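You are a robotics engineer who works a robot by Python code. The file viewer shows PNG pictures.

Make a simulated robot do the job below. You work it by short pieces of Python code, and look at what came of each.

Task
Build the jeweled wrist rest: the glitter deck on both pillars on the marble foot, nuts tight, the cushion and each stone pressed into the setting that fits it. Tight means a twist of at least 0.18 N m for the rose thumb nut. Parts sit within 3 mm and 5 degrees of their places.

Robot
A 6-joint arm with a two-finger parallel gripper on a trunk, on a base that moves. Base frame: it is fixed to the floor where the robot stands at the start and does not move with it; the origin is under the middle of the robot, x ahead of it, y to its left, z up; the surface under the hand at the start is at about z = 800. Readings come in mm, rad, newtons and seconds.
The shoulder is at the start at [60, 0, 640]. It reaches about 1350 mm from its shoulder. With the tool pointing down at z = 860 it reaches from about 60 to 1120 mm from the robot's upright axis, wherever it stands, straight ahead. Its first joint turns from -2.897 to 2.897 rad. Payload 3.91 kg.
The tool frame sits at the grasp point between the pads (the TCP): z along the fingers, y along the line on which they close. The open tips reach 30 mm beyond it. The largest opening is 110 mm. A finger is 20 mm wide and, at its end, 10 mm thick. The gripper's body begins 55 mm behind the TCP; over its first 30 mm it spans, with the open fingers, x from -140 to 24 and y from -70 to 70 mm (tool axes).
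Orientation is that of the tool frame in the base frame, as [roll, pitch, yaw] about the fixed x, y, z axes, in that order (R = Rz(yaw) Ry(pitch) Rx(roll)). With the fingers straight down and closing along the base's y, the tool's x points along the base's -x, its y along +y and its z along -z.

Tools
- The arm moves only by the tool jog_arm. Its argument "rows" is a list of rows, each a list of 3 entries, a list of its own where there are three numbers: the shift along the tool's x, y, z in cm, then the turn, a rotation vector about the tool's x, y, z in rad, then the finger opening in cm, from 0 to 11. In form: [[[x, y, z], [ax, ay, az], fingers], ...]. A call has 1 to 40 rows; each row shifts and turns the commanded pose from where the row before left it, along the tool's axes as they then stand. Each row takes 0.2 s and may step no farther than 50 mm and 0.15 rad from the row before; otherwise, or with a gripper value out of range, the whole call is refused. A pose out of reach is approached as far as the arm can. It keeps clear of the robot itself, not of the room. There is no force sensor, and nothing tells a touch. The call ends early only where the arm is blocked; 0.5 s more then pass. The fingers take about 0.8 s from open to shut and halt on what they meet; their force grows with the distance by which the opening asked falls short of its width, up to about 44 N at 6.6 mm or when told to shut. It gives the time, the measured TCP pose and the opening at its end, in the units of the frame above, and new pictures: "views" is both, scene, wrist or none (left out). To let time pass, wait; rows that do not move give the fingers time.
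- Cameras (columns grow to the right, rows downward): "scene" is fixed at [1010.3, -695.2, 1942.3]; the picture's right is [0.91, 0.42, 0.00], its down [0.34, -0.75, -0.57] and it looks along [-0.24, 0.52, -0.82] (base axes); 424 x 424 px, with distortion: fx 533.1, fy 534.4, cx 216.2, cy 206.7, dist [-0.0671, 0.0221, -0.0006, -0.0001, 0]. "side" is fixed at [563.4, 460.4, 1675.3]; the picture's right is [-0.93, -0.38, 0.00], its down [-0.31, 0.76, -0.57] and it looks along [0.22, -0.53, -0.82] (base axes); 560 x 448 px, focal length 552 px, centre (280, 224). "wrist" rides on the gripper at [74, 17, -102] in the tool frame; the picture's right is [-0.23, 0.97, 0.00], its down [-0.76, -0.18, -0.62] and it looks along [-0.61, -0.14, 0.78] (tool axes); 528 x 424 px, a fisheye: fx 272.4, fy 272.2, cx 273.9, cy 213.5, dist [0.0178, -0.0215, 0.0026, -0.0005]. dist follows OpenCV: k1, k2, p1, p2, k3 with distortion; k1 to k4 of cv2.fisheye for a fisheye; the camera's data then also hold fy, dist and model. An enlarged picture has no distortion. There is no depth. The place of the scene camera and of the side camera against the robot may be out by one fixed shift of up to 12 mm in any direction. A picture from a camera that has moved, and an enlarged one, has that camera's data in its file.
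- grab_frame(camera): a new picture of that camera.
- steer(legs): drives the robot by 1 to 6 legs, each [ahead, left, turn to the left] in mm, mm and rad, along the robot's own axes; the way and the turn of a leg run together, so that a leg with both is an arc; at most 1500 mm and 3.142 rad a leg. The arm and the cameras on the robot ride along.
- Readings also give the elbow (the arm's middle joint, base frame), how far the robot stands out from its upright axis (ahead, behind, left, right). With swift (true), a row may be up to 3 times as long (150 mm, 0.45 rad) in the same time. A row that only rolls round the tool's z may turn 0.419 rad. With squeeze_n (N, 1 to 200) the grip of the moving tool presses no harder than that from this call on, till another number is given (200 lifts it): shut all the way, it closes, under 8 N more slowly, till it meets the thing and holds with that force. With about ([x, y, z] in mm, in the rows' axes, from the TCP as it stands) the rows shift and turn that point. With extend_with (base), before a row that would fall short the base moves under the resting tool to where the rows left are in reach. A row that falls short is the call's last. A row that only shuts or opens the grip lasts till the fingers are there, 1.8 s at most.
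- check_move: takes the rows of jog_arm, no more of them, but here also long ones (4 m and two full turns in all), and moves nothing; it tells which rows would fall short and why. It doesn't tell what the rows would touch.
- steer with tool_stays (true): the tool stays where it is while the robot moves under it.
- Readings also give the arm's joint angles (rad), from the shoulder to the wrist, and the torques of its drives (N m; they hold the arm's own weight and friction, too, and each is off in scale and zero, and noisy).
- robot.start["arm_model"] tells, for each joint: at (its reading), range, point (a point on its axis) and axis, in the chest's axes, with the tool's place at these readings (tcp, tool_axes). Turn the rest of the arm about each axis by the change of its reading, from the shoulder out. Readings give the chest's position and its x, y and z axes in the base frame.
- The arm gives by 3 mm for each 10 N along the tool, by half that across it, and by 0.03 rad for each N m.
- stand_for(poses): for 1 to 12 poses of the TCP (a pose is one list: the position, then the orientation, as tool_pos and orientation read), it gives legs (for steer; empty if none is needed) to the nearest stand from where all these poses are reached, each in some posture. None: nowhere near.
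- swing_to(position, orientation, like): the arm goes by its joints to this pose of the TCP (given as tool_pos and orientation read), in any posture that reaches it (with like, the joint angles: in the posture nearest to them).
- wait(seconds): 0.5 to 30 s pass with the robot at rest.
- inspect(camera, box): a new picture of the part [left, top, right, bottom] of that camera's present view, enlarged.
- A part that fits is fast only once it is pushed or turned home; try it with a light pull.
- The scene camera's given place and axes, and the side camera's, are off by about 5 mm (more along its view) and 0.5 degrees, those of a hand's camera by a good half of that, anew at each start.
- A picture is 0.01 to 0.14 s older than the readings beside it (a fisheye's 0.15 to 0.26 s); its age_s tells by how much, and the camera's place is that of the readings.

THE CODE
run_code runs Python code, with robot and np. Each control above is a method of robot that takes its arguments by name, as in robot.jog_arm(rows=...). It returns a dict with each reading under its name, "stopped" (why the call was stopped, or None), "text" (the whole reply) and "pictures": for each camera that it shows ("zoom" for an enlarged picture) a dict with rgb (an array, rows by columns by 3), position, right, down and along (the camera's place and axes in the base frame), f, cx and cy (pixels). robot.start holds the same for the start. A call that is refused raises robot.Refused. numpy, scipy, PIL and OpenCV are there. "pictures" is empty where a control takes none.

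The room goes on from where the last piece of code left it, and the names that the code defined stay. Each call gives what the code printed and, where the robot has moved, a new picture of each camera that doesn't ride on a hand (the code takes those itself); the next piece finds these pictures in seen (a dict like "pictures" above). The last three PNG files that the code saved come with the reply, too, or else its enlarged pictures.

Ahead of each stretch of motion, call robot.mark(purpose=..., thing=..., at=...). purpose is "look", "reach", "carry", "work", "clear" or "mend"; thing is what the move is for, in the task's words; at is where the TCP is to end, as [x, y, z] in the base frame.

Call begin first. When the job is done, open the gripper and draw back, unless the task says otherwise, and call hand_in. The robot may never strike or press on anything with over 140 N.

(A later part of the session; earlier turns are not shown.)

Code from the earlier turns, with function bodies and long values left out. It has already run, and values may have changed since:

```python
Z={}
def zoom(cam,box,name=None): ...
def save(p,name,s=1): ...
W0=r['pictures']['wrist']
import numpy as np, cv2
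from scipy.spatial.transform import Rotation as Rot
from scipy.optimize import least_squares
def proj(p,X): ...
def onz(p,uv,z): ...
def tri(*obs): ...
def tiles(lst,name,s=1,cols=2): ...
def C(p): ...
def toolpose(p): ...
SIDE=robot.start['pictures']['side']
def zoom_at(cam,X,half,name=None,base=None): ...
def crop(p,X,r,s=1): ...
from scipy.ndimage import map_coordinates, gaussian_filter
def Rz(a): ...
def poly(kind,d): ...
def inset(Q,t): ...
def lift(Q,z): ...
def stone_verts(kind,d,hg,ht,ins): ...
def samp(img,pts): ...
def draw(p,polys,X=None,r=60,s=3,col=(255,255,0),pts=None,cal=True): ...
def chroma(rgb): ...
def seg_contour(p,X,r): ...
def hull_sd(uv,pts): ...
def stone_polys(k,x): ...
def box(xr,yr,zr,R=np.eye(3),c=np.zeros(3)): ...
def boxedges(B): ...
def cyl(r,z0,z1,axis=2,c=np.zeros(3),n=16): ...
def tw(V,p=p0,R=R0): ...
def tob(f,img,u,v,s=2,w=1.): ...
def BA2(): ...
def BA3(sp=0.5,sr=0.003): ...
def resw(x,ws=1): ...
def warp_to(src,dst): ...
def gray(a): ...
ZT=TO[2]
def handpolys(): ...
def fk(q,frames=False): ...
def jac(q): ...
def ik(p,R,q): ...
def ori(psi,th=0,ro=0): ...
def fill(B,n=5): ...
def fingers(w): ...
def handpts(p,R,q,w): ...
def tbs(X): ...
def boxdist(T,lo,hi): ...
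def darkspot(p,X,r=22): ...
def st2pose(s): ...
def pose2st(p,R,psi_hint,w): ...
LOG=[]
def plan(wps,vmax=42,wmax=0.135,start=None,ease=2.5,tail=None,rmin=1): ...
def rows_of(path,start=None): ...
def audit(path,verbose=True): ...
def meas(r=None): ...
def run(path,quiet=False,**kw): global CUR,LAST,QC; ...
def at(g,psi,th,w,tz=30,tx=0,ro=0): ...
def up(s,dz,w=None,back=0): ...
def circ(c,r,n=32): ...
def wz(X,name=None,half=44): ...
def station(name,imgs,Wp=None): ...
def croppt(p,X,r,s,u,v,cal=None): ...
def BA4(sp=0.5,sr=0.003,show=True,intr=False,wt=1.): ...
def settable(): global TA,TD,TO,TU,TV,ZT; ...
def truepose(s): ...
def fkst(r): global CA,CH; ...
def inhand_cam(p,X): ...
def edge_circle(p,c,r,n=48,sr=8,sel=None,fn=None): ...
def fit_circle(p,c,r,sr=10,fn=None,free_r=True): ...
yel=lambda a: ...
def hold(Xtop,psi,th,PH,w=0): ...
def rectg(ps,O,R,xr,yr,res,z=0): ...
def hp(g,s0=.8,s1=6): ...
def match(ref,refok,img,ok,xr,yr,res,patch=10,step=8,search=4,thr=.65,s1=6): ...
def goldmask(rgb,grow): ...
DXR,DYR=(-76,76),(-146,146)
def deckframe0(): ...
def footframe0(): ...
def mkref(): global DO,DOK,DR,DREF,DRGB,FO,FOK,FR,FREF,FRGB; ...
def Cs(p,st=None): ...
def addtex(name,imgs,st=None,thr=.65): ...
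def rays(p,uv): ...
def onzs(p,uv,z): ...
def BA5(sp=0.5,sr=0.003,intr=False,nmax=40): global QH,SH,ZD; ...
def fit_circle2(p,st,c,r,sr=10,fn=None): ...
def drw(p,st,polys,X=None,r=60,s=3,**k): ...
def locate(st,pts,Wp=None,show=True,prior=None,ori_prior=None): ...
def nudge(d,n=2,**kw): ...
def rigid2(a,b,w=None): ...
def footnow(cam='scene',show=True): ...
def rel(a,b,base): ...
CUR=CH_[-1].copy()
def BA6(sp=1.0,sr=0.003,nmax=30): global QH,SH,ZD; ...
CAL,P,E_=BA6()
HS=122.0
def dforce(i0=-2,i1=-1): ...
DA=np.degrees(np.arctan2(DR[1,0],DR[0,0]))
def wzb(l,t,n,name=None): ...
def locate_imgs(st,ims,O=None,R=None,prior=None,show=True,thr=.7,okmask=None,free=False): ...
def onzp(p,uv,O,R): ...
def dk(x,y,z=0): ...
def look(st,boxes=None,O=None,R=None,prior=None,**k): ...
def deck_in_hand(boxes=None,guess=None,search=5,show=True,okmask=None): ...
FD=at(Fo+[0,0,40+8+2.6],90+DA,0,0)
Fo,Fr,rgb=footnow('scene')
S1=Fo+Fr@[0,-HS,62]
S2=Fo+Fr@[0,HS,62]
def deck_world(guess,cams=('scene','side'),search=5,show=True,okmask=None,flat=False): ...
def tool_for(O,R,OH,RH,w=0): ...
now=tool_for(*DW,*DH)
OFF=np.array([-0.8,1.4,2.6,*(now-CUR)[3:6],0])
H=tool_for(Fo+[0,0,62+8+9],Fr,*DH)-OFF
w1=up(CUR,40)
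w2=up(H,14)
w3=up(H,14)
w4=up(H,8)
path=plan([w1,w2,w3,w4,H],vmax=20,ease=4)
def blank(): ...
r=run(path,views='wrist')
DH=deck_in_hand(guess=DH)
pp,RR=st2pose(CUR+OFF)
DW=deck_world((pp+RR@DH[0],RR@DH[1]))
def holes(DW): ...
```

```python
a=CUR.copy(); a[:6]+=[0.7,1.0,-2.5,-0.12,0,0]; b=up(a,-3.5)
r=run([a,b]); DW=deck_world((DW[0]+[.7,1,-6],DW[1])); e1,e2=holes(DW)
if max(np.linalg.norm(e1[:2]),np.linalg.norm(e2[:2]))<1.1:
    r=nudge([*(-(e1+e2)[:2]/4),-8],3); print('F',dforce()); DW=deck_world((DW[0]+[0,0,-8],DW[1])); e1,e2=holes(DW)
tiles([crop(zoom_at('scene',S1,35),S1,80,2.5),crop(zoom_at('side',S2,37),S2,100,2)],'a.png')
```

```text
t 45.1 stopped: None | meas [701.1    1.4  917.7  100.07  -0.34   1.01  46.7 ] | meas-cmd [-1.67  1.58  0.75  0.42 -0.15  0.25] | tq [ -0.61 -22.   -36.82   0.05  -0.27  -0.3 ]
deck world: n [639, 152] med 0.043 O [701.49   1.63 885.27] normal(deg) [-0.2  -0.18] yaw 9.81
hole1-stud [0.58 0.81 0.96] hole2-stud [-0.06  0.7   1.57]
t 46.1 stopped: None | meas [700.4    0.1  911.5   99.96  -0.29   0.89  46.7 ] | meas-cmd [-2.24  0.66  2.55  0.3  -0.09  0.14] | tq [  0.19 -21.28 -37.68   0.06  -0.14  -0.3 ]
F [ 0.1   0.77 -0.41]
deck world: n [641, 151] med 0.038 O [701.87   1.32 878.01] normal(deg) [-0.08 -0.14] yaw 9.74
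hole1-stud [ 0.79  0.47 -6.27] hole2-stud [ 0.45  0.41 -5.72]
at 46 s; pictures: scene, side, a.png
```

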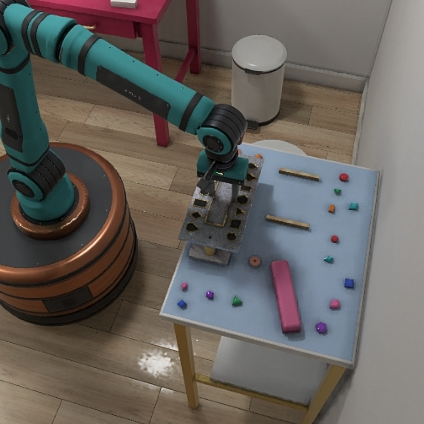

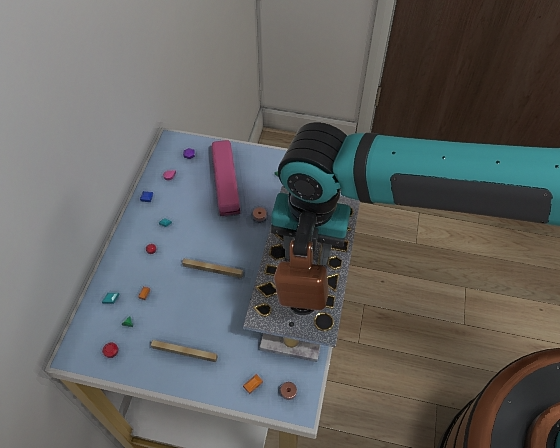

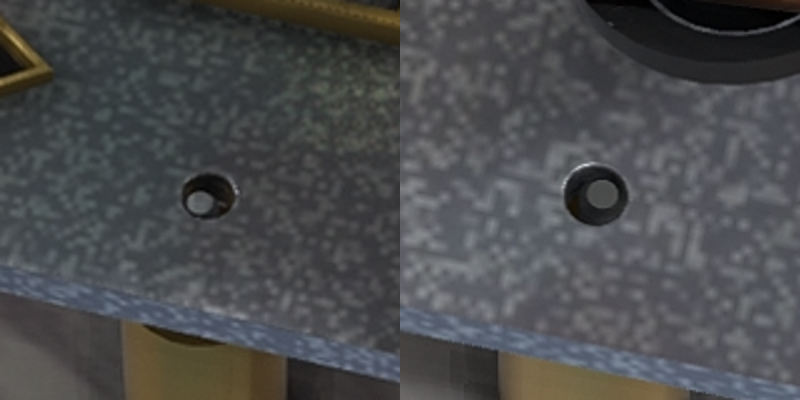

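```python
T=CUR.copy(); T[:3]+=[-0.6,-0.4,-18.5]
r=run(plan([T],vmax=6,ease=2)); print('F',dforce()); DW=deck_world((DW[0]+[-.5,-.4,-16],DW[1])); e1,e2=holes(DW)
tiles([crop(zoom_at('scene',S1-[0,0,20],35),S1-[0,0,20],100,2.5),crop(zoom_at('side',S2-[0,0,20],37),S2-[0,0,20],125,2)],'a.png')
```

```text
t 47.3 stopped: None | meas [702.3    1.5  902.8   99.9   -0.23   1.52  46.7 ] | meas-cmd [ 0.26  2.46 12.35  0.24 -0.04  0.77] | tq [ -0.47 -12.48 -19.21  -0.23   1.35  -0.1 ]
F [ 8.83 -0.19 23.76]
deck world: n [666, 155] med 0.037 O [701.79   1.58 868.79] normal(deg) [-0.65 -0.12] yaw 9.68
hole1-stud [  0.68   0.71 -15.23] hole2-stud [  0.56   0.69 -15.2 ]
at 47 s; pictures: scene, side, a.png
```

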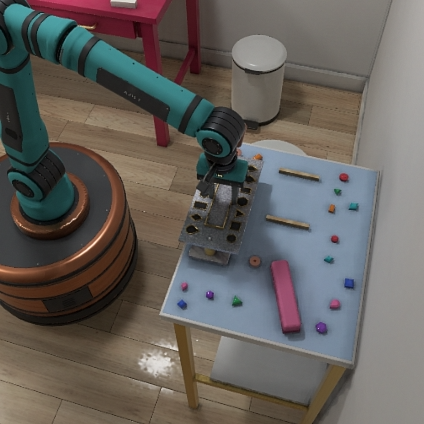

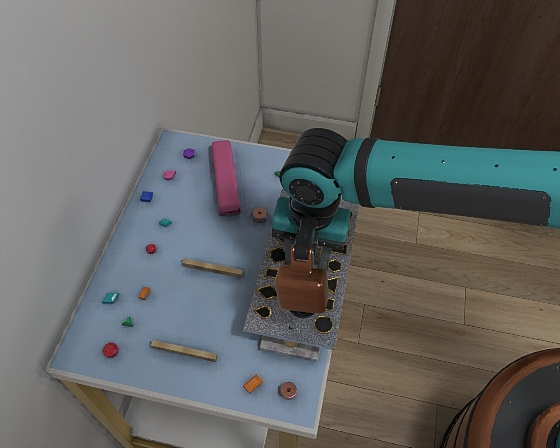

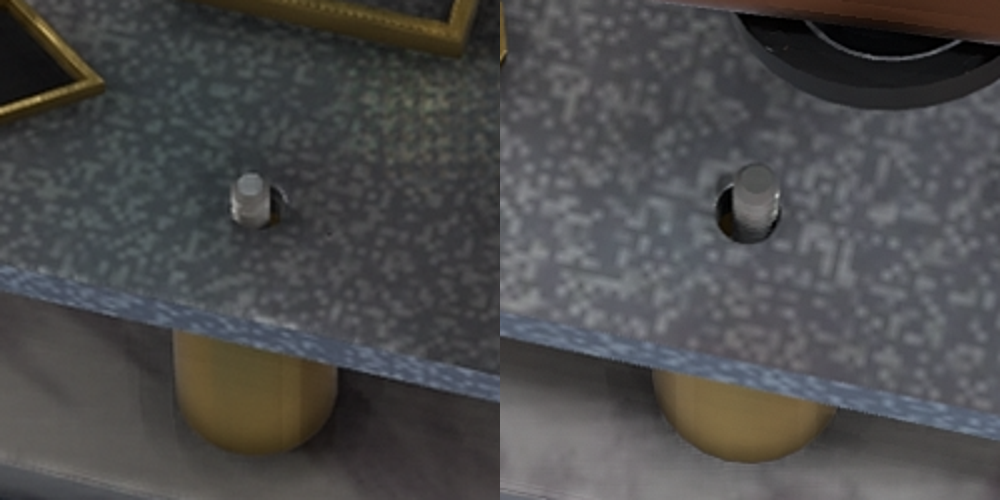

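```python
r=nudge([0,0,5.5],2); print('F',dforce(-3,-1))
Xb=onz(C(SIDE),(214,353),ZT+12); pa=zoom_at('side',Xb,37,'bt_sd'); pb=zoom_at('scene',Xb,35,'bt_sc')
Xc=DW[0]+DW[1]@[71,-141,0]; pc=zoom_at('scene',Xc,35,'ec_sc')
tiles([crop(pa,Xb,60,4.5),crop(pb,Xb,45,6),crop(pc,Xc,45,6)],'a.png',cols=3); print(proj(C(pa),Xb),proj(C(pb),Xb),proj(C(pc),Xc),proj(C(pc),Xc-[0,0,8]))
```

```text
t 48.0 stopped: None | meas [702.5    1.5  902.8   99.84  -0.17   1.24  46.7 ] | meas-cmd [0.46 2.46 6.85 0.19 0.02 0.48] | tq [  1.61 -17.71 -29.71  -0.35   0.55  -0.29]
F [ 4.1   2.15 10.06]
[[280.01 224.01]] [[210.15 213.21]] [[208.65 210.54]] [[208.06 221.05]]
at 48 s; pictures: scene, side, a.png
```

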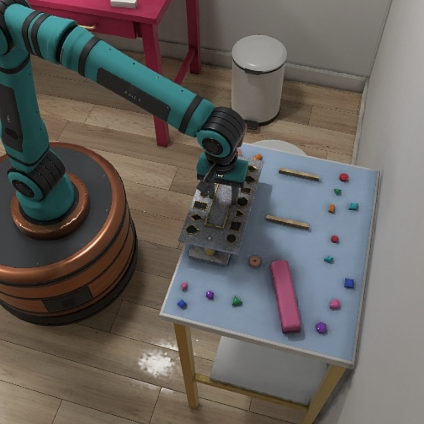

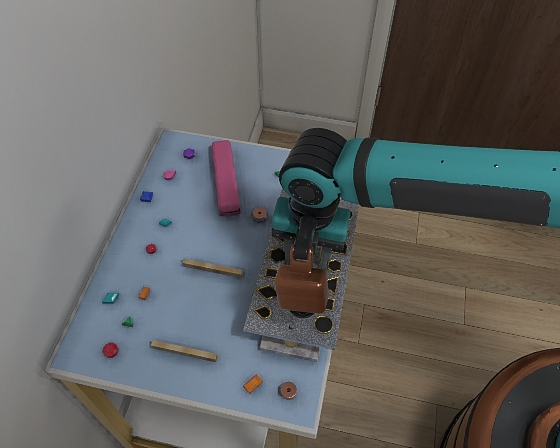

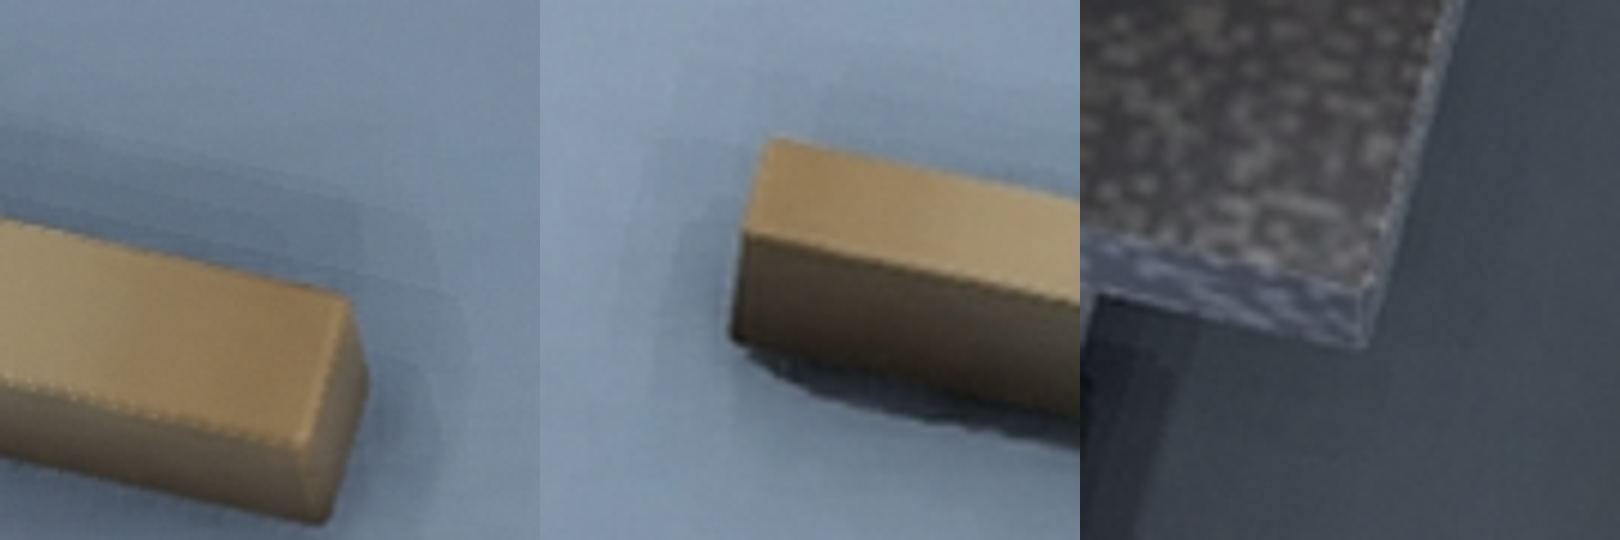

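```python
robot.mark(purpose='mend',thing='glitter deck',at=[round(float(x),1) for x in FD[:3]])
a=up(CUR,4.5); b=a.copy(); b[:3]+=[-0.5,-0.6,0]
r=run([a,b]); print('F',dforce(-4,-1)); DW=deck_world(DW); 
Fo,Fr,rgb=footnow('scene'); S1=Fo+Fr@[0,-HS,62]; S2=Fo+Fr@[0,HS,62]; print(S1,S2)
e1,e2=holes(DW)
pa=zoom_at('scene',S1,35); pb=zoom_at('side',S2,37)
pl=[circ(S1,2),circ(S2,2),circ(DW[0]+DW[1]@[0,-HS,0],4),circ(DW[0]+DW[1]@[0,HS,0],4)]
tiles([drw(pa,None,pl,S1-[0,0,4],30,8),drw(pb,None,pl,S2-[0,0,4],40,6)],'a.png')
```

```text
t 48.7 stopped: None | meas [700.6   -0.7  902.5   99.84  -0.11   0.95  46.7 ] | meas-cmd [-0.94  0.86  2.05  0.19  0.08  0.2 ] | tq [ -0.36 -22.26 -37.49  -0.06  -0.11  -0.22]
F [ 0.44 -0.32 -0.54]
deck world: n [646, 155] med 0.033 O [701.19   0.12 868.59] normal(deg) [-0.05 -0.03] yaw 9.68
scene 2 [-0.06 -0.59] 0.9286799922604148 0.000988203683494504 y range -131.0 -131.0
[ 721.75 -119.7   876.01] [678.8  120.49 876.01]
hole1-stud [ -0.04  -0.44 -15.46] hole2-stud [  1.88  -0.1  -15.37]
at 49 s; pictures: scene, side, a.png
```

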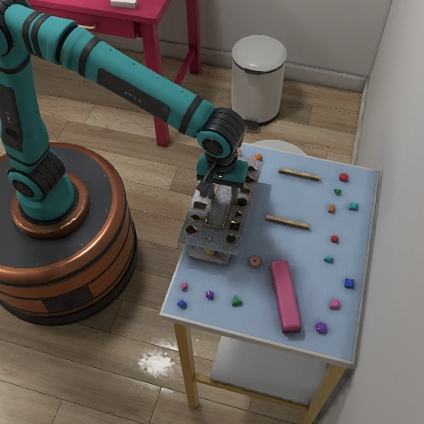

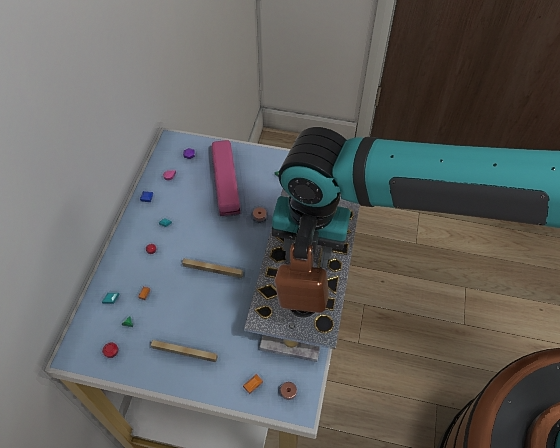

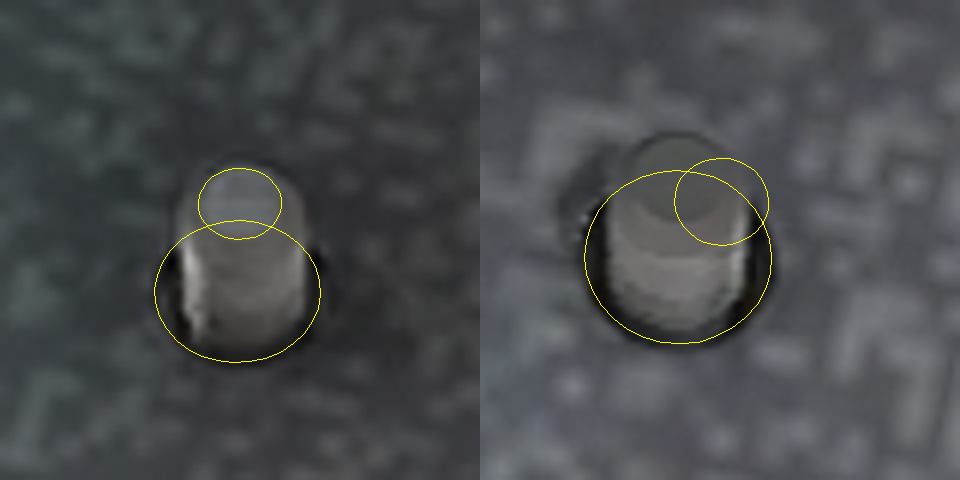

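```python
Fo=(np.array([721.72,-119.37,814.01])+[680.8,121.17,814.01])/2; S1=np.array([721.72,-119.37,876.01]); S2=np.array([680.8,121.17,876.01]); d=S2-S1; Fr=Rz(np.arctan2(d[1],d[0])-np.pi/2)
holes(DW)
r=nudge([0,0.3,-4.5],3); print('F',dforce()); DW=deck_world((DW[0]-[0,0,2],DW[1])); e1,e2=holes(DW); blank()
```

```text
hole1-stud [ -0.02  -0.77 -15.47] hole2-stud [ -0.12  -0.78 -15.38]
t 49.7 stopped: None | meas [699.5   -1.1  896.5   99.84  -0.23   1.01  46.7 ] | meas-cmd [-2.04  0.16  0.55  0.19 -0.04  0.25] | tq [  0.04 -21.66 -36.66   0.12  -0.04  -0.26]
F [0.36 0.05 1.21]
deck world: n [650, 149] med 0.034 O [700.18   0.13 864.21] normal(deg) [-0.15 -0.05] yaw 9.66
hole1-stud [ -1.05  -0.76 -19.86] hole2-stud [ -1.08  -0.76 -19.75]
at 50 s; pictures: scene, side, a.png
```

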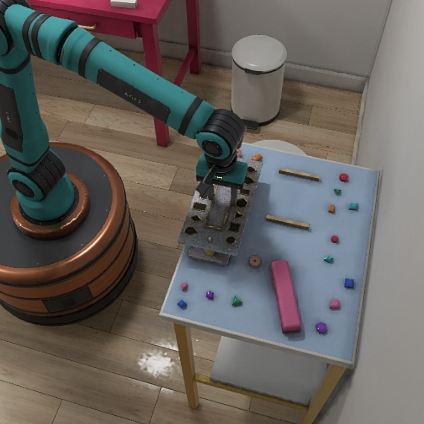

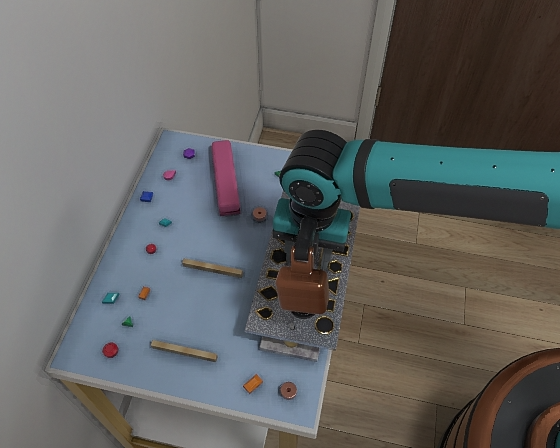

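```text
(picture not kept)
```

```python
robot.mark(purpose='carry',thing='glitter deck',at=[round(float(x),1) for x in FD[:3]])
r=nudge([0.3,0.2,-4.2],3); print('F',dforce()); DW=deck_world((DW[0]-[0,0,2],DW[1])); e1,e2=holes(DW)
pa=zoom_at('scene',S1-[0,0,20],35); pb=zoom_at('side',S2-[0,0,20],37)
pl=[circ(S1,2),circ(S2,2),circ(DW[0]+DW[1]@[0,-HS,0],4),circ(DW[0]+DW[1]@[0,HS,0],4)]
tiles([drw(pa,None,pl,S1-[0,0,8],30,8),drw(pb,None,pl,S2-[0,0,8],40,6)],'a.png')
```

```text
t 50.5 stopped: None | meas [699.    -1.   895.3   99.84  -0.11   0.84  46.7 ] | meas-cmd [-2.84  0.06  3.55  0.19  0.08  0.08] | tq [ -0.59 -20.55 -35.04  -0.51  -0.65  -0.16]
F [-2.31  0.56  2.84]
deck world: n [656, 150] med 0.028 O [700.25   0.36 862.81] normal(deg) [-0.04 -0.01] yaw 9.66
hole1-stud [ -0.99  -0.53 -21.22] hole2-stud [ -1.02  -0.54 -21.18]
at 50 s; pictures: scene, side, a.png
```

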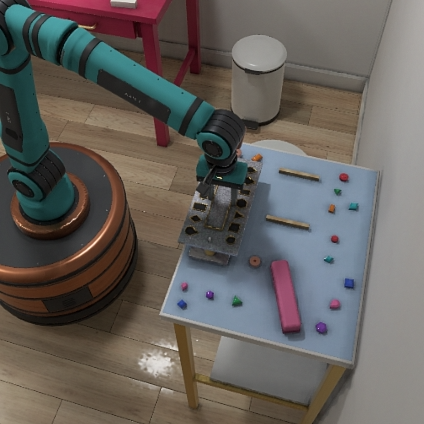

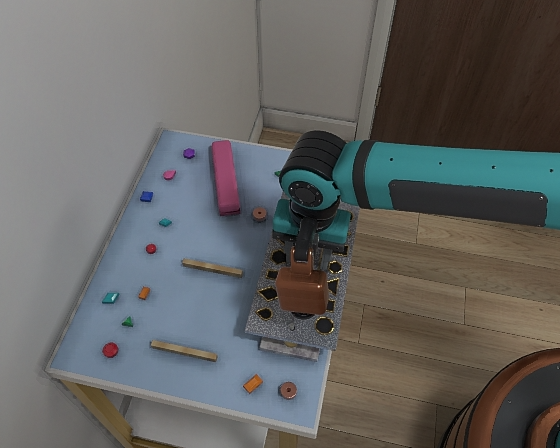

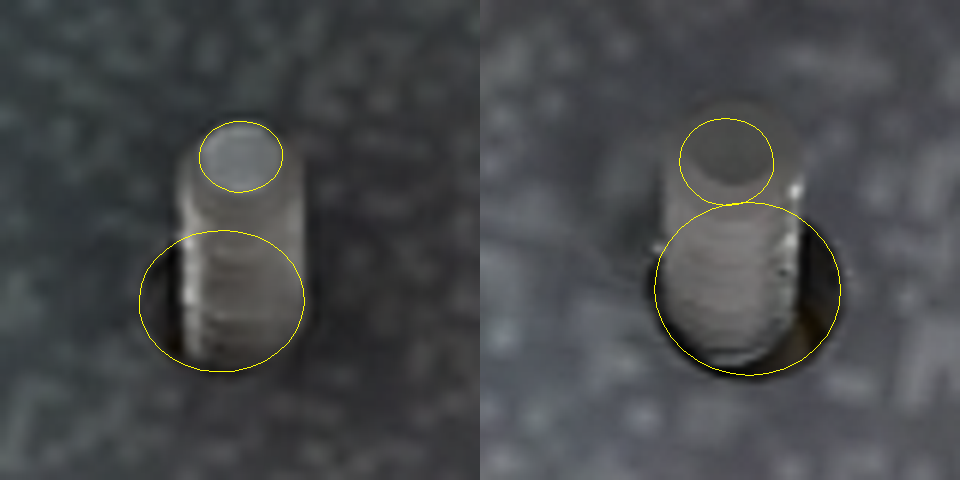

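```python
lib4 = r'''
def lab(rgb): return cv2.cvtColor(rgb.astype(np.float32)/255,cv2.COLOR_RGB2LAB)
def prism_edges(rings):
    "rings: list of (n,3) polygons bottom to top (ccw); gives edges (a,b,[face normals+points])"
    n=len(rings[0]); E=[]
    def face(k,i):
        if k<0: return (np.array([0,0,-1.]),rings[0][0])
        if k>=len(rings)-1: return (np.array([0,0,1.]),rings[-1][0])
        a,b,c=rings[k][i%n],rings[k][(i+1)%n],rings[k+1][i%n]; m=np.cross(b-a,c-a); return (m/np.linalg.norm(m),a)
    for k in range(len(rings)):
        for i in range(n):
            E.append((rings[k][i],rings[k][(i+1)%n],face(k-1,i),face(k,i),k))
            if k<len(rings)-1: E.append((rings[k][i],rings[k+1][i],face(k,i-1),face(k,i),k+.5))
    return E
def edge_samples(E,eye,step=.7):
    "visible sample points (object frame), tangents, weights"
    A=[];T=[];Wt=[]
    for a,b,f1,f2,k in E:
        v=[(f[0]@(eye-f[1]))/np.linalg.norm(eye-f[1]) for f in (f1,f2)]
        if max(v)<=0.02: continue
        L=np.linalg.norm(b-a); m=max(2,int(L/step)); t=(np.arange(m)+.5)/m*.84+.08
        A.append(a+np.outer(t,b-a)); T.append(np.tile((b-a)/L,(m,1))); Wt.append(np.full(m,1. if min(v)<=0.02 else .7))
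    return np.vstack(A),np.vstack(T),np.concatenate(Wt)
class EImg:
    def __init__(s,c,mask=None):
        s.c=c; s.L=lab(c['rgb']); s.g={}; s.mask=mask
    def grad(s,sig):
        if sig not in s.g:
            b=cv2.GaussianBlur(s.L,(0,0),sig); s.g[sig]=(np.gradient(b,axis=1)*sig,np.gradient(b,axis=0)*sig)
        return s.g[sig]
    def score(s,X,T,Wt,sig,cap=2.0):
        uv=proj(s.c,X); d=proj(s.c,X+.2*T)-uv; l=np.linalg.norm(d,axis=1)+1e-9; n=np.c_[-d[:,1],d[:,0]]/l[:,None]
        gx,gy=s.grad(sig); mx=(uv[:,0]-.5).astype(np.float32)[None]; my=(uv[:,1]-.5).astype(np.float32)[None]
        g=cv2.remap(gx,mx,my,cv2.INTER_LINEAR)[0]*n[:,:1]+cv2.remap(gy,mx,my,cv2.INTER_LINEAR)[0]*n[:,1:]
        return np.sum(Wt*np.log1p((np.linalg.norm(g,axis=1)/cap)**1.5))/np.sum(Wt)
from scipy.optimize import minimize
def fit_obj(eis,ringsf,x0,scale,posef,sigs=(5,2.5,1.2),grid=None,keep=None):
    "maximise edge contrast; ringsf(x)->rings, posef(x)->(O,R)"
    x=np.array(x0,float); scale=np.array(scale,float); act=np.where(scale>0)[0]
    for si,sig in enumerate(sigs):
        O,R=posef(x); eyes=[R.T@(e.c['position']-O) for e in eis]; r0=ringsf(x); E0=prism_edges(r0)
        # samples as fixed barycentric mixes of the vertices
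        V0=np.vstack(r0); S=[]
        for e,eye in zip(eis,eyes):
            ia=[];ib=[];tt=[];ww=[]
            for a,b,f1,f2,k in E0:
                v=[(f[0]@(eye-f[1]))/np.linalg.norm(eye-f[1]) for f in (f1,f2)]
                if max(v)<=0.03: continue
                m=max(2,int(np.linalg.norm(b-a)/.6)); i=np.abs(V0-a).sum(1).argmin(); j=np.abs(V0-b).sum(1).argmin()
                ia+=[i]*m; ib+=[j]*m; tt+=list((np.arange(m)+.5)/m*.84+.08); ww+=[1. if min(v)<=0.03 else .7]*m
            ia,ib,tt,ww=map(np.array,(ia,ib,tt,ww))
            if keep is not None:
                kk=keep(e.c,(V0[ia]+(V0[ib]-V0[ia])*tt[:,None])@R.T+O); ia,ib,tt,ww=ia[kk],ib[kk],tt[kk],ww[kk]
            S.append((ia,ib,tt[:,None],ww))
        def f(y):
            xx=x.copy(); xx[act]+=y*scale[act]; O,R=posef(xx); V=np.vstack(ringsf(xx))@R.T+O; tot=0
            for e,(ia,ib,tt,ww) in zip(eis,S):
                D=V[ib]-V[ia]; sg=max(.8,round(sig*e.k,1)) if hasattr(e,'k') else sig
                tot+=e.score(V[ia]+D*tt,D/np.linalg.norm(D,axis=1)[:,None],ww,sg)
            return -tot/len(eis)
        y0=np.zeros(len(act))
        if si==0 and grid is not None: y0=min(grid,key=f)
        st=sig/sigs[0]
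        r=minimize(f,y0,method='Nelder-Mead',options=dict(initial_simplex=np.vstack([y0,y0+np.eye(len(act))*st]),xatol=.01,fatol=1e-5,maxfev=150*len(act)))
        x[act]+=r.x*scale[act]
    return x,-r.fun
'''
exec(lib4); open('lib.py','a').write(lib4)
station('s3',['w3_nut'])
def nut_rings(R,hh): return [lift(poly('rnd',[R]),0),lift(poly('rnd',[R]),hh)]
NUT={}
for n,ims in (('nut1',[Cs(Z['w3_nut'],'s3'),C(Z['sd_nut1']),C(Z['sc_nut1'])]),('nut2',[C(Z['sd_nut2']),Cs(Z['w0_far'],'s0')])):
    eis=[EImg(c) for c in ims]
    best=max((fit_obj(eis,lambda x:nut_rings(x[3],x[4]),[*P[n][:2],a,14.2,14.3],[.5,.5,.06,.4,.4],lambda x:(np.array([x[0],x[1],ZT]),Rz(x[2])),sigs=(2.5,1.2)) for a in np.radians([0,10,20])),key=lambda t:t[1])
    NUT[n]=best[0]; print(n,best,np.degrees(best[0][2])%30)
def flat_psi(yaw,want):  # closing direction (psi+90) on a flat's normal (yaw+15+30k)
    b=np.degrees(yaw)+15-90; return b+30*round((want-b)/30)
OFF=np.array([-0.8,1.0,3.5,0,0,0.1,0])
GN=at([*NUT['nut1'][:2],ZT+5],flat_psi(NUT['nut1'][2],135),0,42); print(GN); PRE=up(GN,22)-OFF
a=up(CUR,0,w=49.5); w1=up(a,22); w2=up(a,36,w=46); w2[:3]+=[45,-35,0]; w2[3]+=10; w3=up(PRE,72); w3[:3]+=[-8,6,0]; w3[3]-=5; w4=up(PRE,25)
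path=plan([w1,w2,w3,w4,PRE],start=a,vmax=34,ease=3); audit(path)
robot.mark(purpose='clear',thing='glitter deck',at=[round(float(x),1) for x in w1[:3]])
run([a],quiet=True)
robot.mark(purpose='reach',thing='rose thumb nut',at=[round(float(x),1) for x in GN[:3]])
r=run(path,views='wrist'); W=r['pictures']['wrist']
DW=deck_world(DW); holes(DW)
wz(P['nut1'],'w17_nut'); tiles([W,Z['w17_nut']],'a.png')
```

```text
nut1 (array([830.7 , -97.88,   0.17,  12.87,  14.37]), np.float64(1.3804921996096455)) 9.550669273193762
nut2 (array([655.03, 197.52,   0.32,  12.87,  14.06]), np.float64(1.5654733289440275)) 18.51322872518595
[830.7  -97.88 833.79 144.55   0.     0.    42.  ]
rows 12 min wall 207 body-z 108 tip-z 23.4 joint margin 0.35 q end [ 0.13  0.35  1.54 -0.    1.26 -2.65]
t 54.6 stopped: None | meas [828.2  -97.4  855.9  144.48  -0.34  -0.03  41.7 ] | meas-cmd [-3.3   1.48  3.61 -0.07 -0.34  0.07] | tq [ -1.   -29.52 -34.7   -0.2   -0.19  -0.24]
deck world: n [383, 617] med 0.027 O [700.39   0.2  862.76] normal(deg) [-0.01 -0.01] yaw 9.76
hole1-stud [ -0.65  -0.67 -21.27] hole2-stud [ -1.08  -0.74 -21.23]
at 55 s; pictures: scene, side, a.png
```

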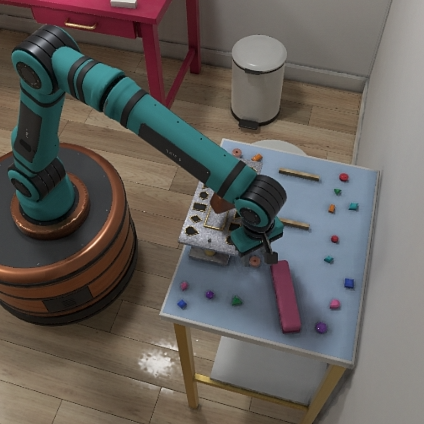

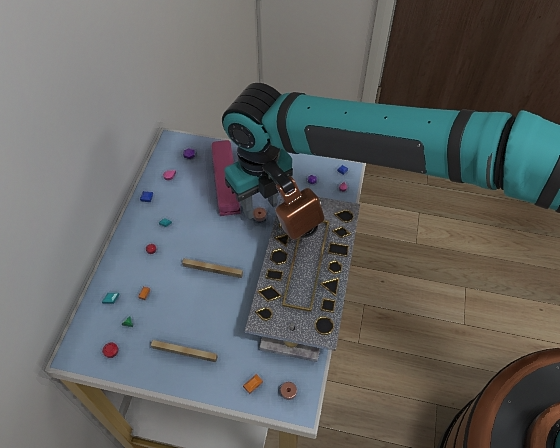

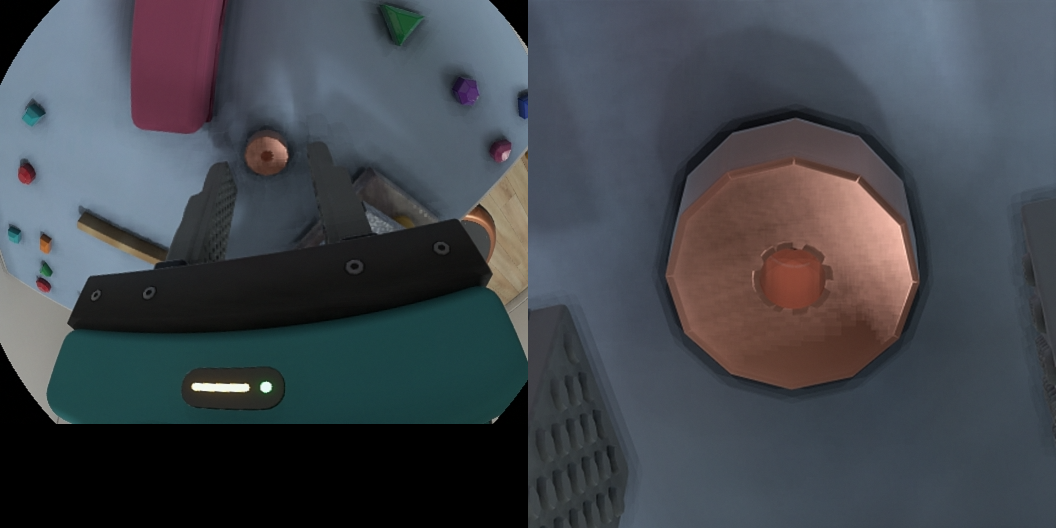

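```python
def toolcam(p):
    pp,RR=toolpose(p); c=C(p); c['position']=RR.T@(c['position']-pp)
    for a in ('right','down','along'): c[a]=RR.T@c[a]
    return c
def posecam(p,s):
    "wrist picture as seen from tool state s"
    c=toolcam(p); pp,RR=st2pose(s); c['position']=pp+RR@c['position']
    for a in ('right','down','along'): c[a]=RR@c[a]
    return c
def guess_state(p=None):
    a=meas(); b=pose2st(*toolpose(p or W),CUR[3],0); s=(a+b)/2; s[3:6]=.5*s[3:6]+.5*CUR[3:6]; s[6]=CUR[6]; return s
def rot_grid(dx=(-2,0,2),da=(0,),n=3):
    return [np.array([a,b,c]+[0]*(n-3),float) for a in dx for b in dx for c in da]
def see_nut(p,s,x0,zfree=True):
    e=EImg(posecam(p,s))
    x,sc=fit_obj([e],lambda x:nut_rings(12.87,14.3),x0,[.5,.5,.04,.5*zfree],lambda x:(np.array([x[0],x[1],x[3]]),Rz(x[2])),sigs=(6,3,1.5),grid=rot_grid((-6,-4,-2,0,2,4,6),n=3+zfree))
    return x,sc,draw(e.c,[V@Rz(x[2]).T+[x[0],x[1],x[3]] for V in nut_rings(12.87,14.3)],s=1,cal=False)
s=guess_state(); print(s-CUR)
x,sc,im=see_nut(Z['w17_nut'],s,[*NUT['nut1'][:3],ZT]); print(x,sc)
x,sc,im=see_nut(Z['w17_nut'],s,[*NUT['nut1'][:3],ZT],False); print(x,sc)
G=at([x[0],x[1],ZT+5],flat_psi(x[2],144),0,40); T=CUR+(G-s); T[6]=40; print(G-s)
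w1=CUR+(T-CUR)*[.9,.9,.45,1,1,1,1]
r=run(np.vstack([plan([w1,T],vmax=12,ease=2),up(T,0,w=0)]),views='wrist',squeeze_n=25); W=r['pictures']['wrist']; print(r['grip_width'])
s=guess_state(); p=wz(P['nut1']); x,sc,im2=see_nut(p,s,[*x[:3],ZT]); print(x,sc,'nut bottom in tool',st2pose(s)[1].T@(x[[0,1,3]]-s[:3]))
tiles([im,im2],'a.png',.8)
```

```text
[-3.08  1.12  3.45 -0.06 -0.16 -0.01  0.  ]
[829.73 -95.55   0.19 796.33] 1.3209650780161382
[830.45 -96.91   0.21 798.79] 1.304617862245139
[  2.03   0.84 -21.95   2.59   0.16   0.11  -2.  ]
t 56.8 stopped: None | meas [832.2  -97.   833.   147.11   0.17  -0.03  24.9 ] | meas-cmd [-1.32  1.04  2.66 -0.03  0.02 -0.04] | tq [  1.44 -29.66 -33.04  -0.28  -0.02  -0.27]
24.9
[830.84 -95.51   0.17 796.79] 1.3321292666829123 nut bottom in tool [-2.08 -0.7  36.34]
at 57 s; pictures: scene, side, a.png
```

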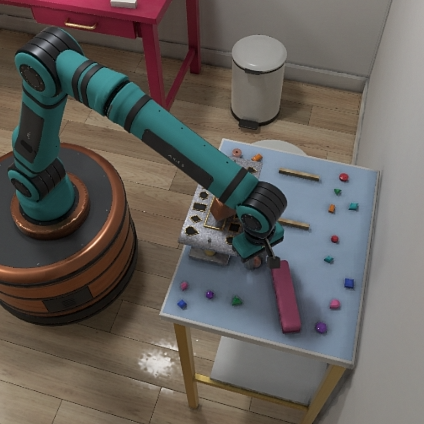

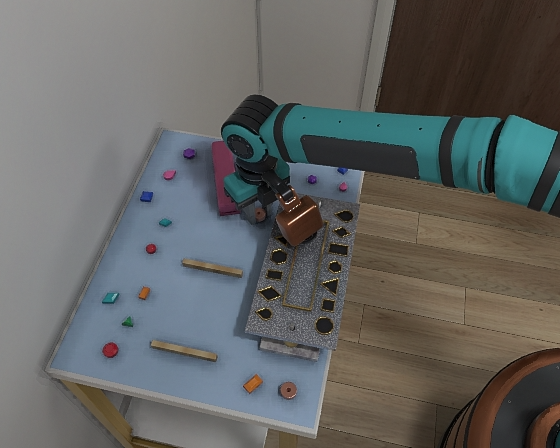

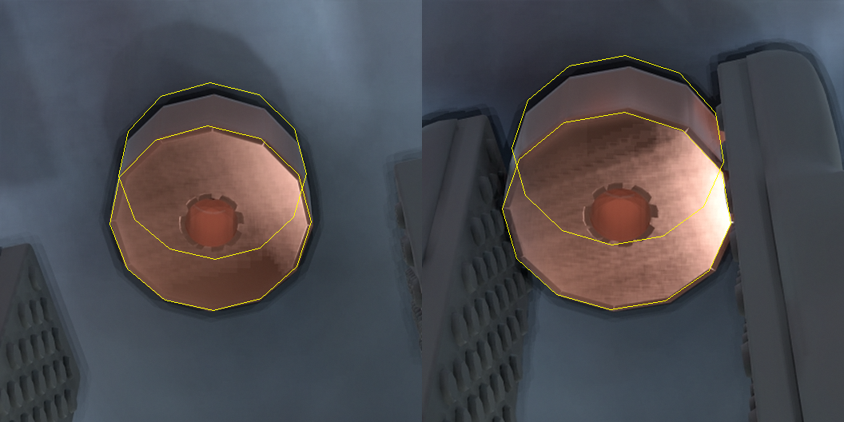

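```python
def fit_poly_edges(c,Q,O,R,sr=8,iters=3,free=(0,1,2),scale=False):
    "fit a planar outline Q (n,2) at pose (O,R) to the strongest nearby edges; returns O,R,scale"
    L=gaussian_filter(lab(c['rgb']),(.8,.8,0)); k=1.
    t=np.linspace(.15,.85,6); A=np.vstack([Q[i]+np.outer(t,Q[(i+1)%len(Q)]-Q[i]) for i in range(len(Q))]); D=np.repeat(np.roll(Q,-1,0)-Q,len(t),0); N=np.c_[D[:,1],-D[:,0]]/np.linalg.norm(D,axis=1)[:,None]
    for it in range(iters):
        ts=np.linspace(-sr,sr,41)*.1; X=lift((k*A[:,None]+N[:,None]*ts[None,:,None]).reshape(-1,2),0)@R.T+O
        pr=samp(L,proj(c,X)).reshape(len(A),41,3); g=np.linalg.norm(np.gradient(pr,axis=1),axis=2); d=ts[g.argmax(1)]; w=np.minimum(1,g.max(1)/np.median(g.max(1)))
        J=np.c_[N,N[:,1]*A[:,0]-N[:,0]*A[:,1],(N*A).sum(1)*scale]
        s=least_squares(lambda x:np.r_[w*(J@x-d),x*1e-3],np.zeros(4),loss='cauchy',f_scale=.08)
        O=O+R@[s.x[0],s.x[1],0]; R=R@Rz(s.x[2]); k+=s.x[3]; sr=max(3,sr*.6)
    return O,R,k,np.median(np.abs(s.fun))
tc=toolcam(p); ztop=s[2]-(ZT+14.5)
c0=onzp(tc,np.array([[(621-422)/.8,216/.8]]),np.array([0,0,ztop]),np.eye(3))[0]
Rn=st2pose(s)[1].T@Rz(x[2]); NH,Rn,k,e=fit_poly_edges(tc,poly('rnd',[12.87]),c0,Rn,10,scale=True); print(NH,k,e)
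OFF=np.array([-1.8,0.6,2.3,0,0,0.1,0])
H=hold(S1+[0,0,14.5+6],154,0,NH)-OFF; FN=hold(S1+[0,0,1],154,0,NH)
w1=up(CUR,45); w2=up(H,14); w2[:2]=CUR[:2]*.6+H[:2]*.4; w3=up(H,17); w3[:2]+=(CUR-H)[:2]*.12; w4=up(H,10)
path=plan([w1,w2,w3,w4,H],vmax=32,ease=3.5); audit(path)
robot.mark(purpose='carry',thing='rose thumb nut',at=[round(float(x),1) for x in FN[:3]])
r=run(path,views='wrist'); W=r['pictures']['wrist']; print(r['text'].split('\n')[7])
save(W,'a.png',1.5)
```

```text
[-0.61 -0.46 19.85] 0.9923785800943814 0.08254471510474912
rows 10 min wall 202 body-z 92 tip-z 6.6 joint margin 0.13 q end [ 0.18  0.15  1.68 -0.    1.3  -2.87]
t 59.2 stopped: None | meas [ 722.9  -120.7   913.9   153.82    0.      0.21   24.5 ] | meas-cmd [-0.97 -0.04 -0.16 -0.18  0.    0.31] | tq [ -0.55 -22.31 -34.98  -0.26  -0.14  -0.27]
joints allow a turn about the tool's z of: [5.76, 0.0]
at 59 s; pictures: scene, side, a.png
```

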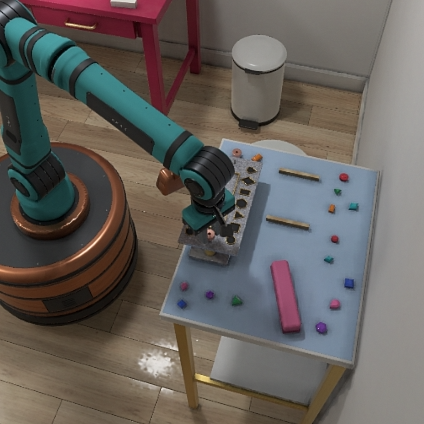

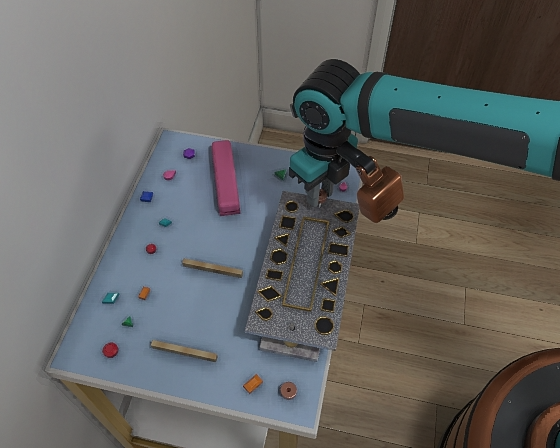

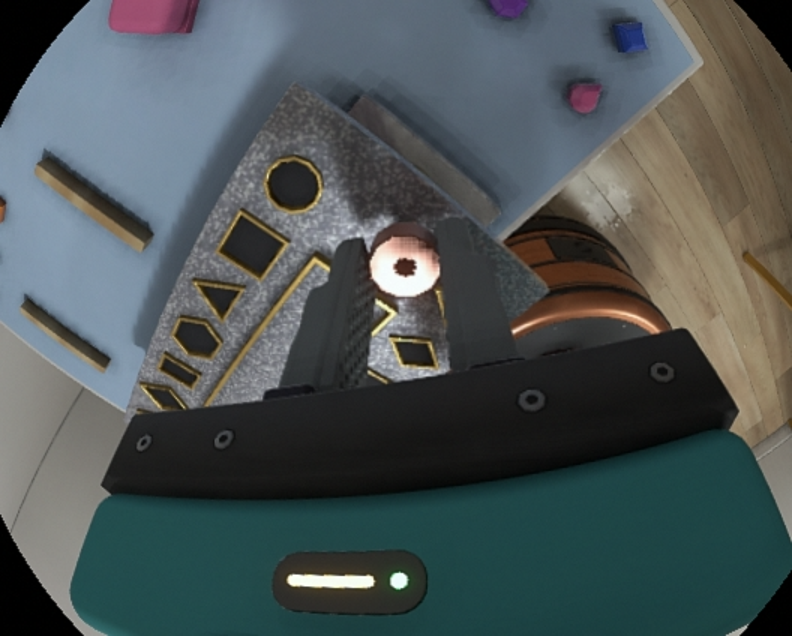

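```python
def boxes_for(DW,s,n=100,maxn=6,avoid=True):
    "wrist boxes that cover the most usable glitter"
    gy,gx=np.nonzero(DOK[::16,::16]); X=lift(np.c_[gx*4-76,146-gy*4],0)@DW[1].T+DW[0]
    c=posecam(W0,s); uv=proj(c,X); d=(X-c['position'])@c['along']/np.linalg.norm(X-c['position'],axis=1)
    ok=(d>.55)&(uv[:,0]>5)&(uv[:,0]<523)&(uv[:,1]>5)&(uv[:,1]<285-(uv[:,0]-90)*.15)&~((uv[:,0]>200)&(uv[:,0]<335)&(uv[:,1]>150))
    uv=uv[ok]; out=[]
    while len(out)<maxn and len(uv)>6:
        cand=[(l,t) for l in range(0,529-n,14) for t in range(0,230,14)]
        cnt=[((uv[:,0]>l)&(uv[:,0]<l+n)&(uv[:,1]>t)&(uv[:,1]<t+n)).sum() for l,t in cand]; l,t=cand[int(np.argmax(cnt))]
        if max(cnt)<6: break
        out.append((l,t,n)); uv=uv[~((uv[:,0]>l)&(uv[:,0]<l+n)&(uv[:,1]>t)&(uv[:,1]<t+n))]
    return out
NST=[20]
def where(DW_=None,show=True,okmask=None):
    DW_=DW_ or DW; NST[0]+=1; st='s%d'%NST[0]; s=guess_state()
    return look(st,boxes_for(DW_,s),DW_[0],DW_[1],prior=s,show=show,okmask=okmask)
DW=deck_world(DW)
tp=where(); pp,RR=st2pose(tp); p=wz(tw(NH,pp,RR)); c=posecam(p,tp)
top,Rw,k,e=fit_poly_edges(c,poly('rnd',[12.87]),tw(NH,pp,RR),RR@Rn,6,scale=True); print('top',top,k,e,'top-stud',top-S1)
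pa=zoom_at('scene',S1+[0,0,8],35); pb=zoom_at('side',S1+[0,0,5],37)
pl=[lift(poly('rnd',[12.87]),z)@Rw.T+top for z in (0,-14.4)]+[circ(top,3.2),circ(S1,2),circ(S1-[0,0,13],3)]
tiles([drw(pa,None,pl,S1+[0,0,6],65,4),drw(pb,None,pl,S1+[0,0,6],75,3.5),draw(c,pl[:3],s=1,cal=False)],'a.png',cols=3)
```

```text
deck world: n [264, 765] med 0.019 O [700.37   0.2  862.79] normal(deg) [-0. -0.] yaw 9.73
s21 n 285 med 0.016 sd 0.02 true [ 722.75 -120.44  916.87  153.74    0.      0.25] true-cmd [-1.12  0.21  2.81 -0.26  0.    0.35]
top [ 722.63 -119.79  897.02] 0.9847877652309404 0.05479962543387476 top-stud [ 0.91 -0.42 21.01]
at 59 s; pictures: a.png
```

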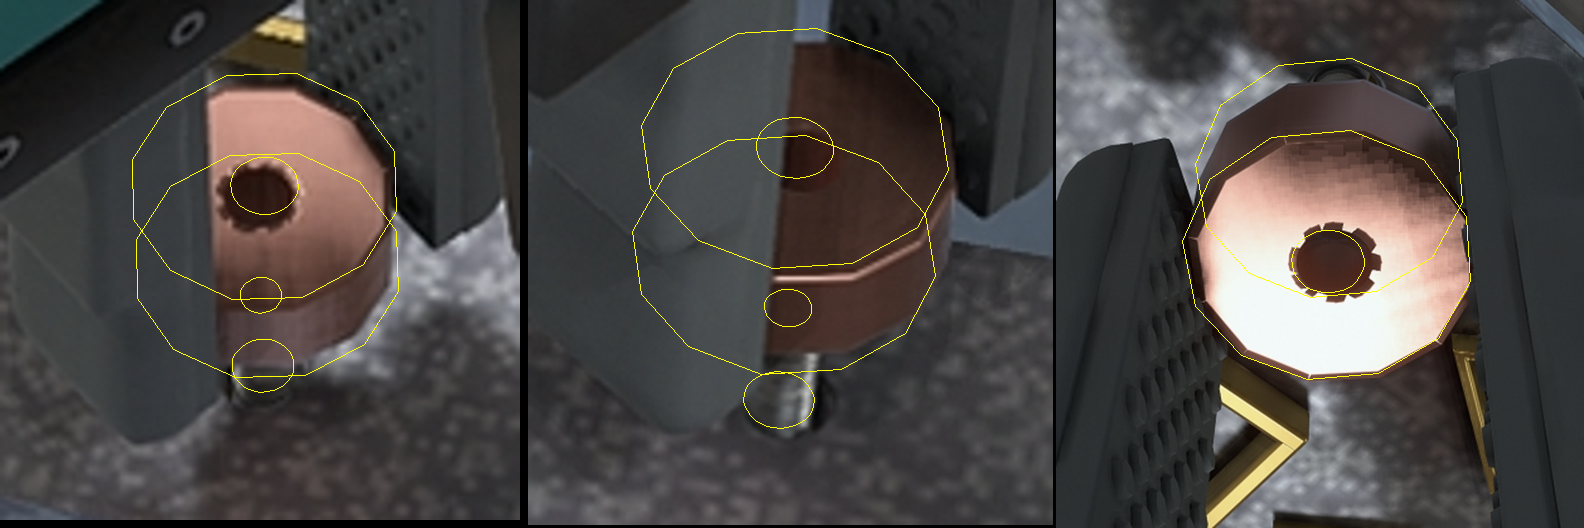

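```python
def uncrop(p,X,r,s,u,v):
    uu,vv=proj(C(p),X)[0]; return np.array([int(uu)-r+(u+.5)/s,int(vv)-r+(v+.5)/s])
ua=uncrop(pa,S1+[0,0,6],65,4,258,196); ub=uncrop(pb,S1+[0,0,6],75,3.5,269,163)
X,e=tri((C(pa),ua),(C(pb),ub),(c,(277,261))); print(X,e,X-S1)
print(tri((C(pa),ua),(C(pb),ub)),tri((C(pa),ua),(c,(277,261))))
NH=RR.T@(X-pp); print('NH',NH)
blank()
```

```text
[ 722.04 -119.77  895.31] [0.31319080136359523, 0.25866535651952177, 0.34050816762846375] [ 0.32 -0.4  19.3 ]
(array([ 722.17, -119.92,  895.04]), [0.17456182805102957, 0.17456182805090997]) (array([ 721.7 , -119.52,  894.71]), [0.29148713466695475, 0.2914871346668085])
NH [-0.93 -0.2  21.56]
at 59 s; pictures: a.png
```

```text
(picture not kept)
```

```python
def gfit():
    "gravity model from logged free-air torques"
    global GW
    A=[];b=[]
    for i in FREE:
        A.append(greg(LOG[i][2])); b.append(LOG[i][3])
    A=np.array(A); b=np.array(b); GW=[]
    for j in range(6):
        M=A[:,j,:]; GW.append(np.linalg.solve(M.T@M+1e-3*np.eye(M.shape[1]),M.T@b[:,j]))
    print('gravity fit rms',np.sqrt(np.mean([(LOG[i][3]-grav(LOG[i][2]))**2 for i in FREE],0)))
def greg(q):
    p,R,fr=fk(q,True); z=np.array([0,0,1.]); sh,el,wr=fr[1][0],fr[2][0],fr[4][0]; a3=fr[2][1]
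    up_=(el-sh)/1e3; fo=(wr-el)/1e3; vs=[(1,up_),(2,fo),(2,np.cross(a3,fo)),(4,R[:,2]*.2),(5,R[:,0]*.1)]
    return np.array([[np.cross(v,z)@fr[j][1]*(j<=k) for k,v in vs]+[1.] for j in range(6)])
def grav(q): A=greg(q); return np.array([A[j]@GW[j] for j in range(6)])
def force(i=-1):
    q=LOG[i][2]; p,R,J=jac(q); dt=LOG[i][3]-grav(q); A=-(J[:3].T/1000)[:5]; w=1/np.array([.4,.7,.6,.3,.3])
    return np.linalg.lstsq(A*w[:,None],dt[:5]*w,rcond=None)[0]
for i,L in enumerate(LOG): print(i,L[4],L[3],end='; ' if i%2==0 else '\n')
a=CUR.copy(); a[:3]+=[-0.6,0.4,-2.5]
r=run([a,up(a,-2.5),up(a,-4.5)],views='wrist'); W=r['pictures']['wrist']; print('F',dforce())
tp=where(); top=tw(NH,*st2pose(tp)); print('top-stud',top-S1); blank()
```

```text
0 6.2 [  0.13 -37.25 -35.69  -0.49  -0.58  -0.29]; 1 8.6 [ -0.03 -38.57 -35.82  -0.68  -0.68  -0.24]
2 11.7 [  0.29 -18.92 -35.23  -0.73  -0.72  -0.23]; 3 13.1 [ -0.14 -17.68 -35.32  -0.59  -0.9   -0.21]
4 14.0 [ -0.44 -17.44 -35.76  -0.62  -0.95  -0.24]; 5 14.9 [ -2.72 -16.48 -34.95   0.    -1.24  -0.24]
6 15.8 [ -0.4  -16.55 -35.42  -0.21  -1.5   -0.26]; 7 17.4 [ -1.19 -15.83 -29.34  -0.26   0.21  -0.29]
8 18.1 [ -0.74 -18.4  -34.1   -0.62  -0.86  -0.3 ]; 9 21.6 [ -0.46 -38.43 -35.72  -0.77  -0.68  -0.31]
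10 24.2 [ -0.15 -39.67 -35.85  -0.71  -0.61  -0.31]; 11 27.6 [ -0.83 -15.89 -35.56  -0.75  -0.44  -0.3 ]
12 28.4 [ -0.15 -16.2  -35.05  -0.79  -0.66  -0.27]; 13 29.6 [  0.05 -15.86 -35.07  -0.84  -0.66  -0.22]
14 31.2 [  0.04 -14.34 -30.04  -0.35  -0.03  -0.3 ]; 15 31.7 [ -0.78 -16.41 -34.12  -0.63  -0.41  -0.33]
16 34.6 [  0.17 -31.5  -34.24   0.01  -0.22  -0.16]; 17 35.5 [  0.07 -29.51 -31.9   -0.16  -0.23  -0.29]
18 36.9 [  0.04 -25.82 -26.67  -0.37   1.05  -0.25]; 19 37.7 [ -1.59 -22.64 -23.35   0.07   0.57  -0.21]
20 38.4 [  0.59 -22.55 -22.27  -0.06   0.48  -0.36]; 21 40.2 [ -1.29 -33.02 -37.53  -0.22  -0.13  -0.23]
22 44.2 [ -0.73 -21.32 -36.83  -0.14  -0.39  -0.25]; 23 45.1 [ -0.61 -22.   -36.82   0.05  -0.27  -0.3 ]
24 46.1 [  0.19 -21.28 -37.68   0.06  -0.14  -0.3 ]; 25 47.3 [ -0.47 -12.48 -19.21  -0.23   1.35  -0.1 ]
26 48.0 [  1.61 -17.71 -29.71  -0.35   0.55  -0.29]; 27 48.7 [ -0.36 -22.26 -37.49  -0.06  -0.11  -0.22]
28 49.7 [  0.04 -21.66 -36.66   0.12  -0.04  -0.26]; 29 50.5 [ -0.59 -20.55 -35.04  -0.51  -0.65  -0.16]
30 51.2 [ -1.31 -18.34 -30.1    0.06   0.25  -0.27]; 31 54.6 [ -1.   -29.52 -34.7   -0.2   -0.19  -0.24]
32 56.8 [  1.44 -29.66 -33.04  -0.28  -0.02  -0.27]; 33 59.2 [ -0.55 -22.31 -34.98  -0.26  -0.14  -0.27]
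t 60.2 stopped: None | meas [ 722.4  -120.    908.5   153.82    0.06    0.21   24.5 ] | meas-cmd [-0.87  0.26  1.44 -0.18  0.06  0.31] | tq [ -0.33 -22.45 -34.29  -0.18  -0.07  -0.28]
F [ 0.53 -0.03  0.52]
s22 n 199 med 0.017 sd 0.01 true [ 722.67 -119.84  909.08  153.71   -0.02    0.2 ] true-cmd [-0.6   0.42  2.02 -0.29 -0.02  0.3 ]
top-stud [ 0.23  0.2  11.51]
at 60 s; pictures: scene, side, a.png
```

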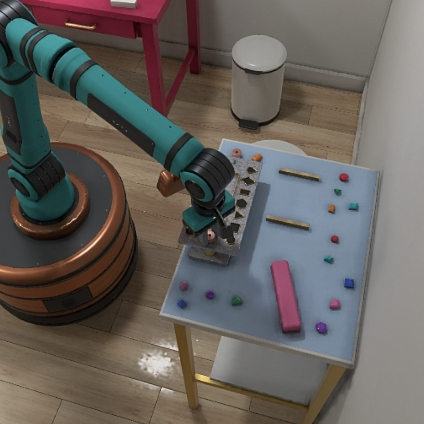

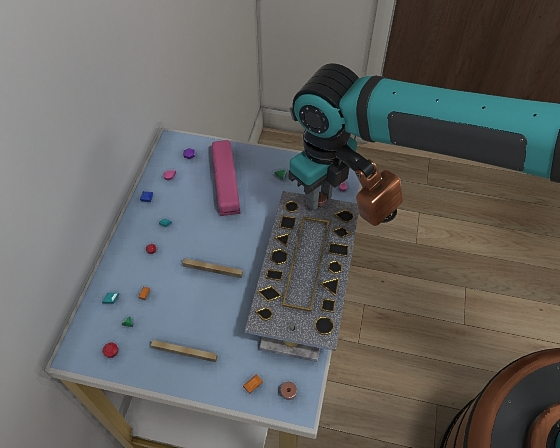

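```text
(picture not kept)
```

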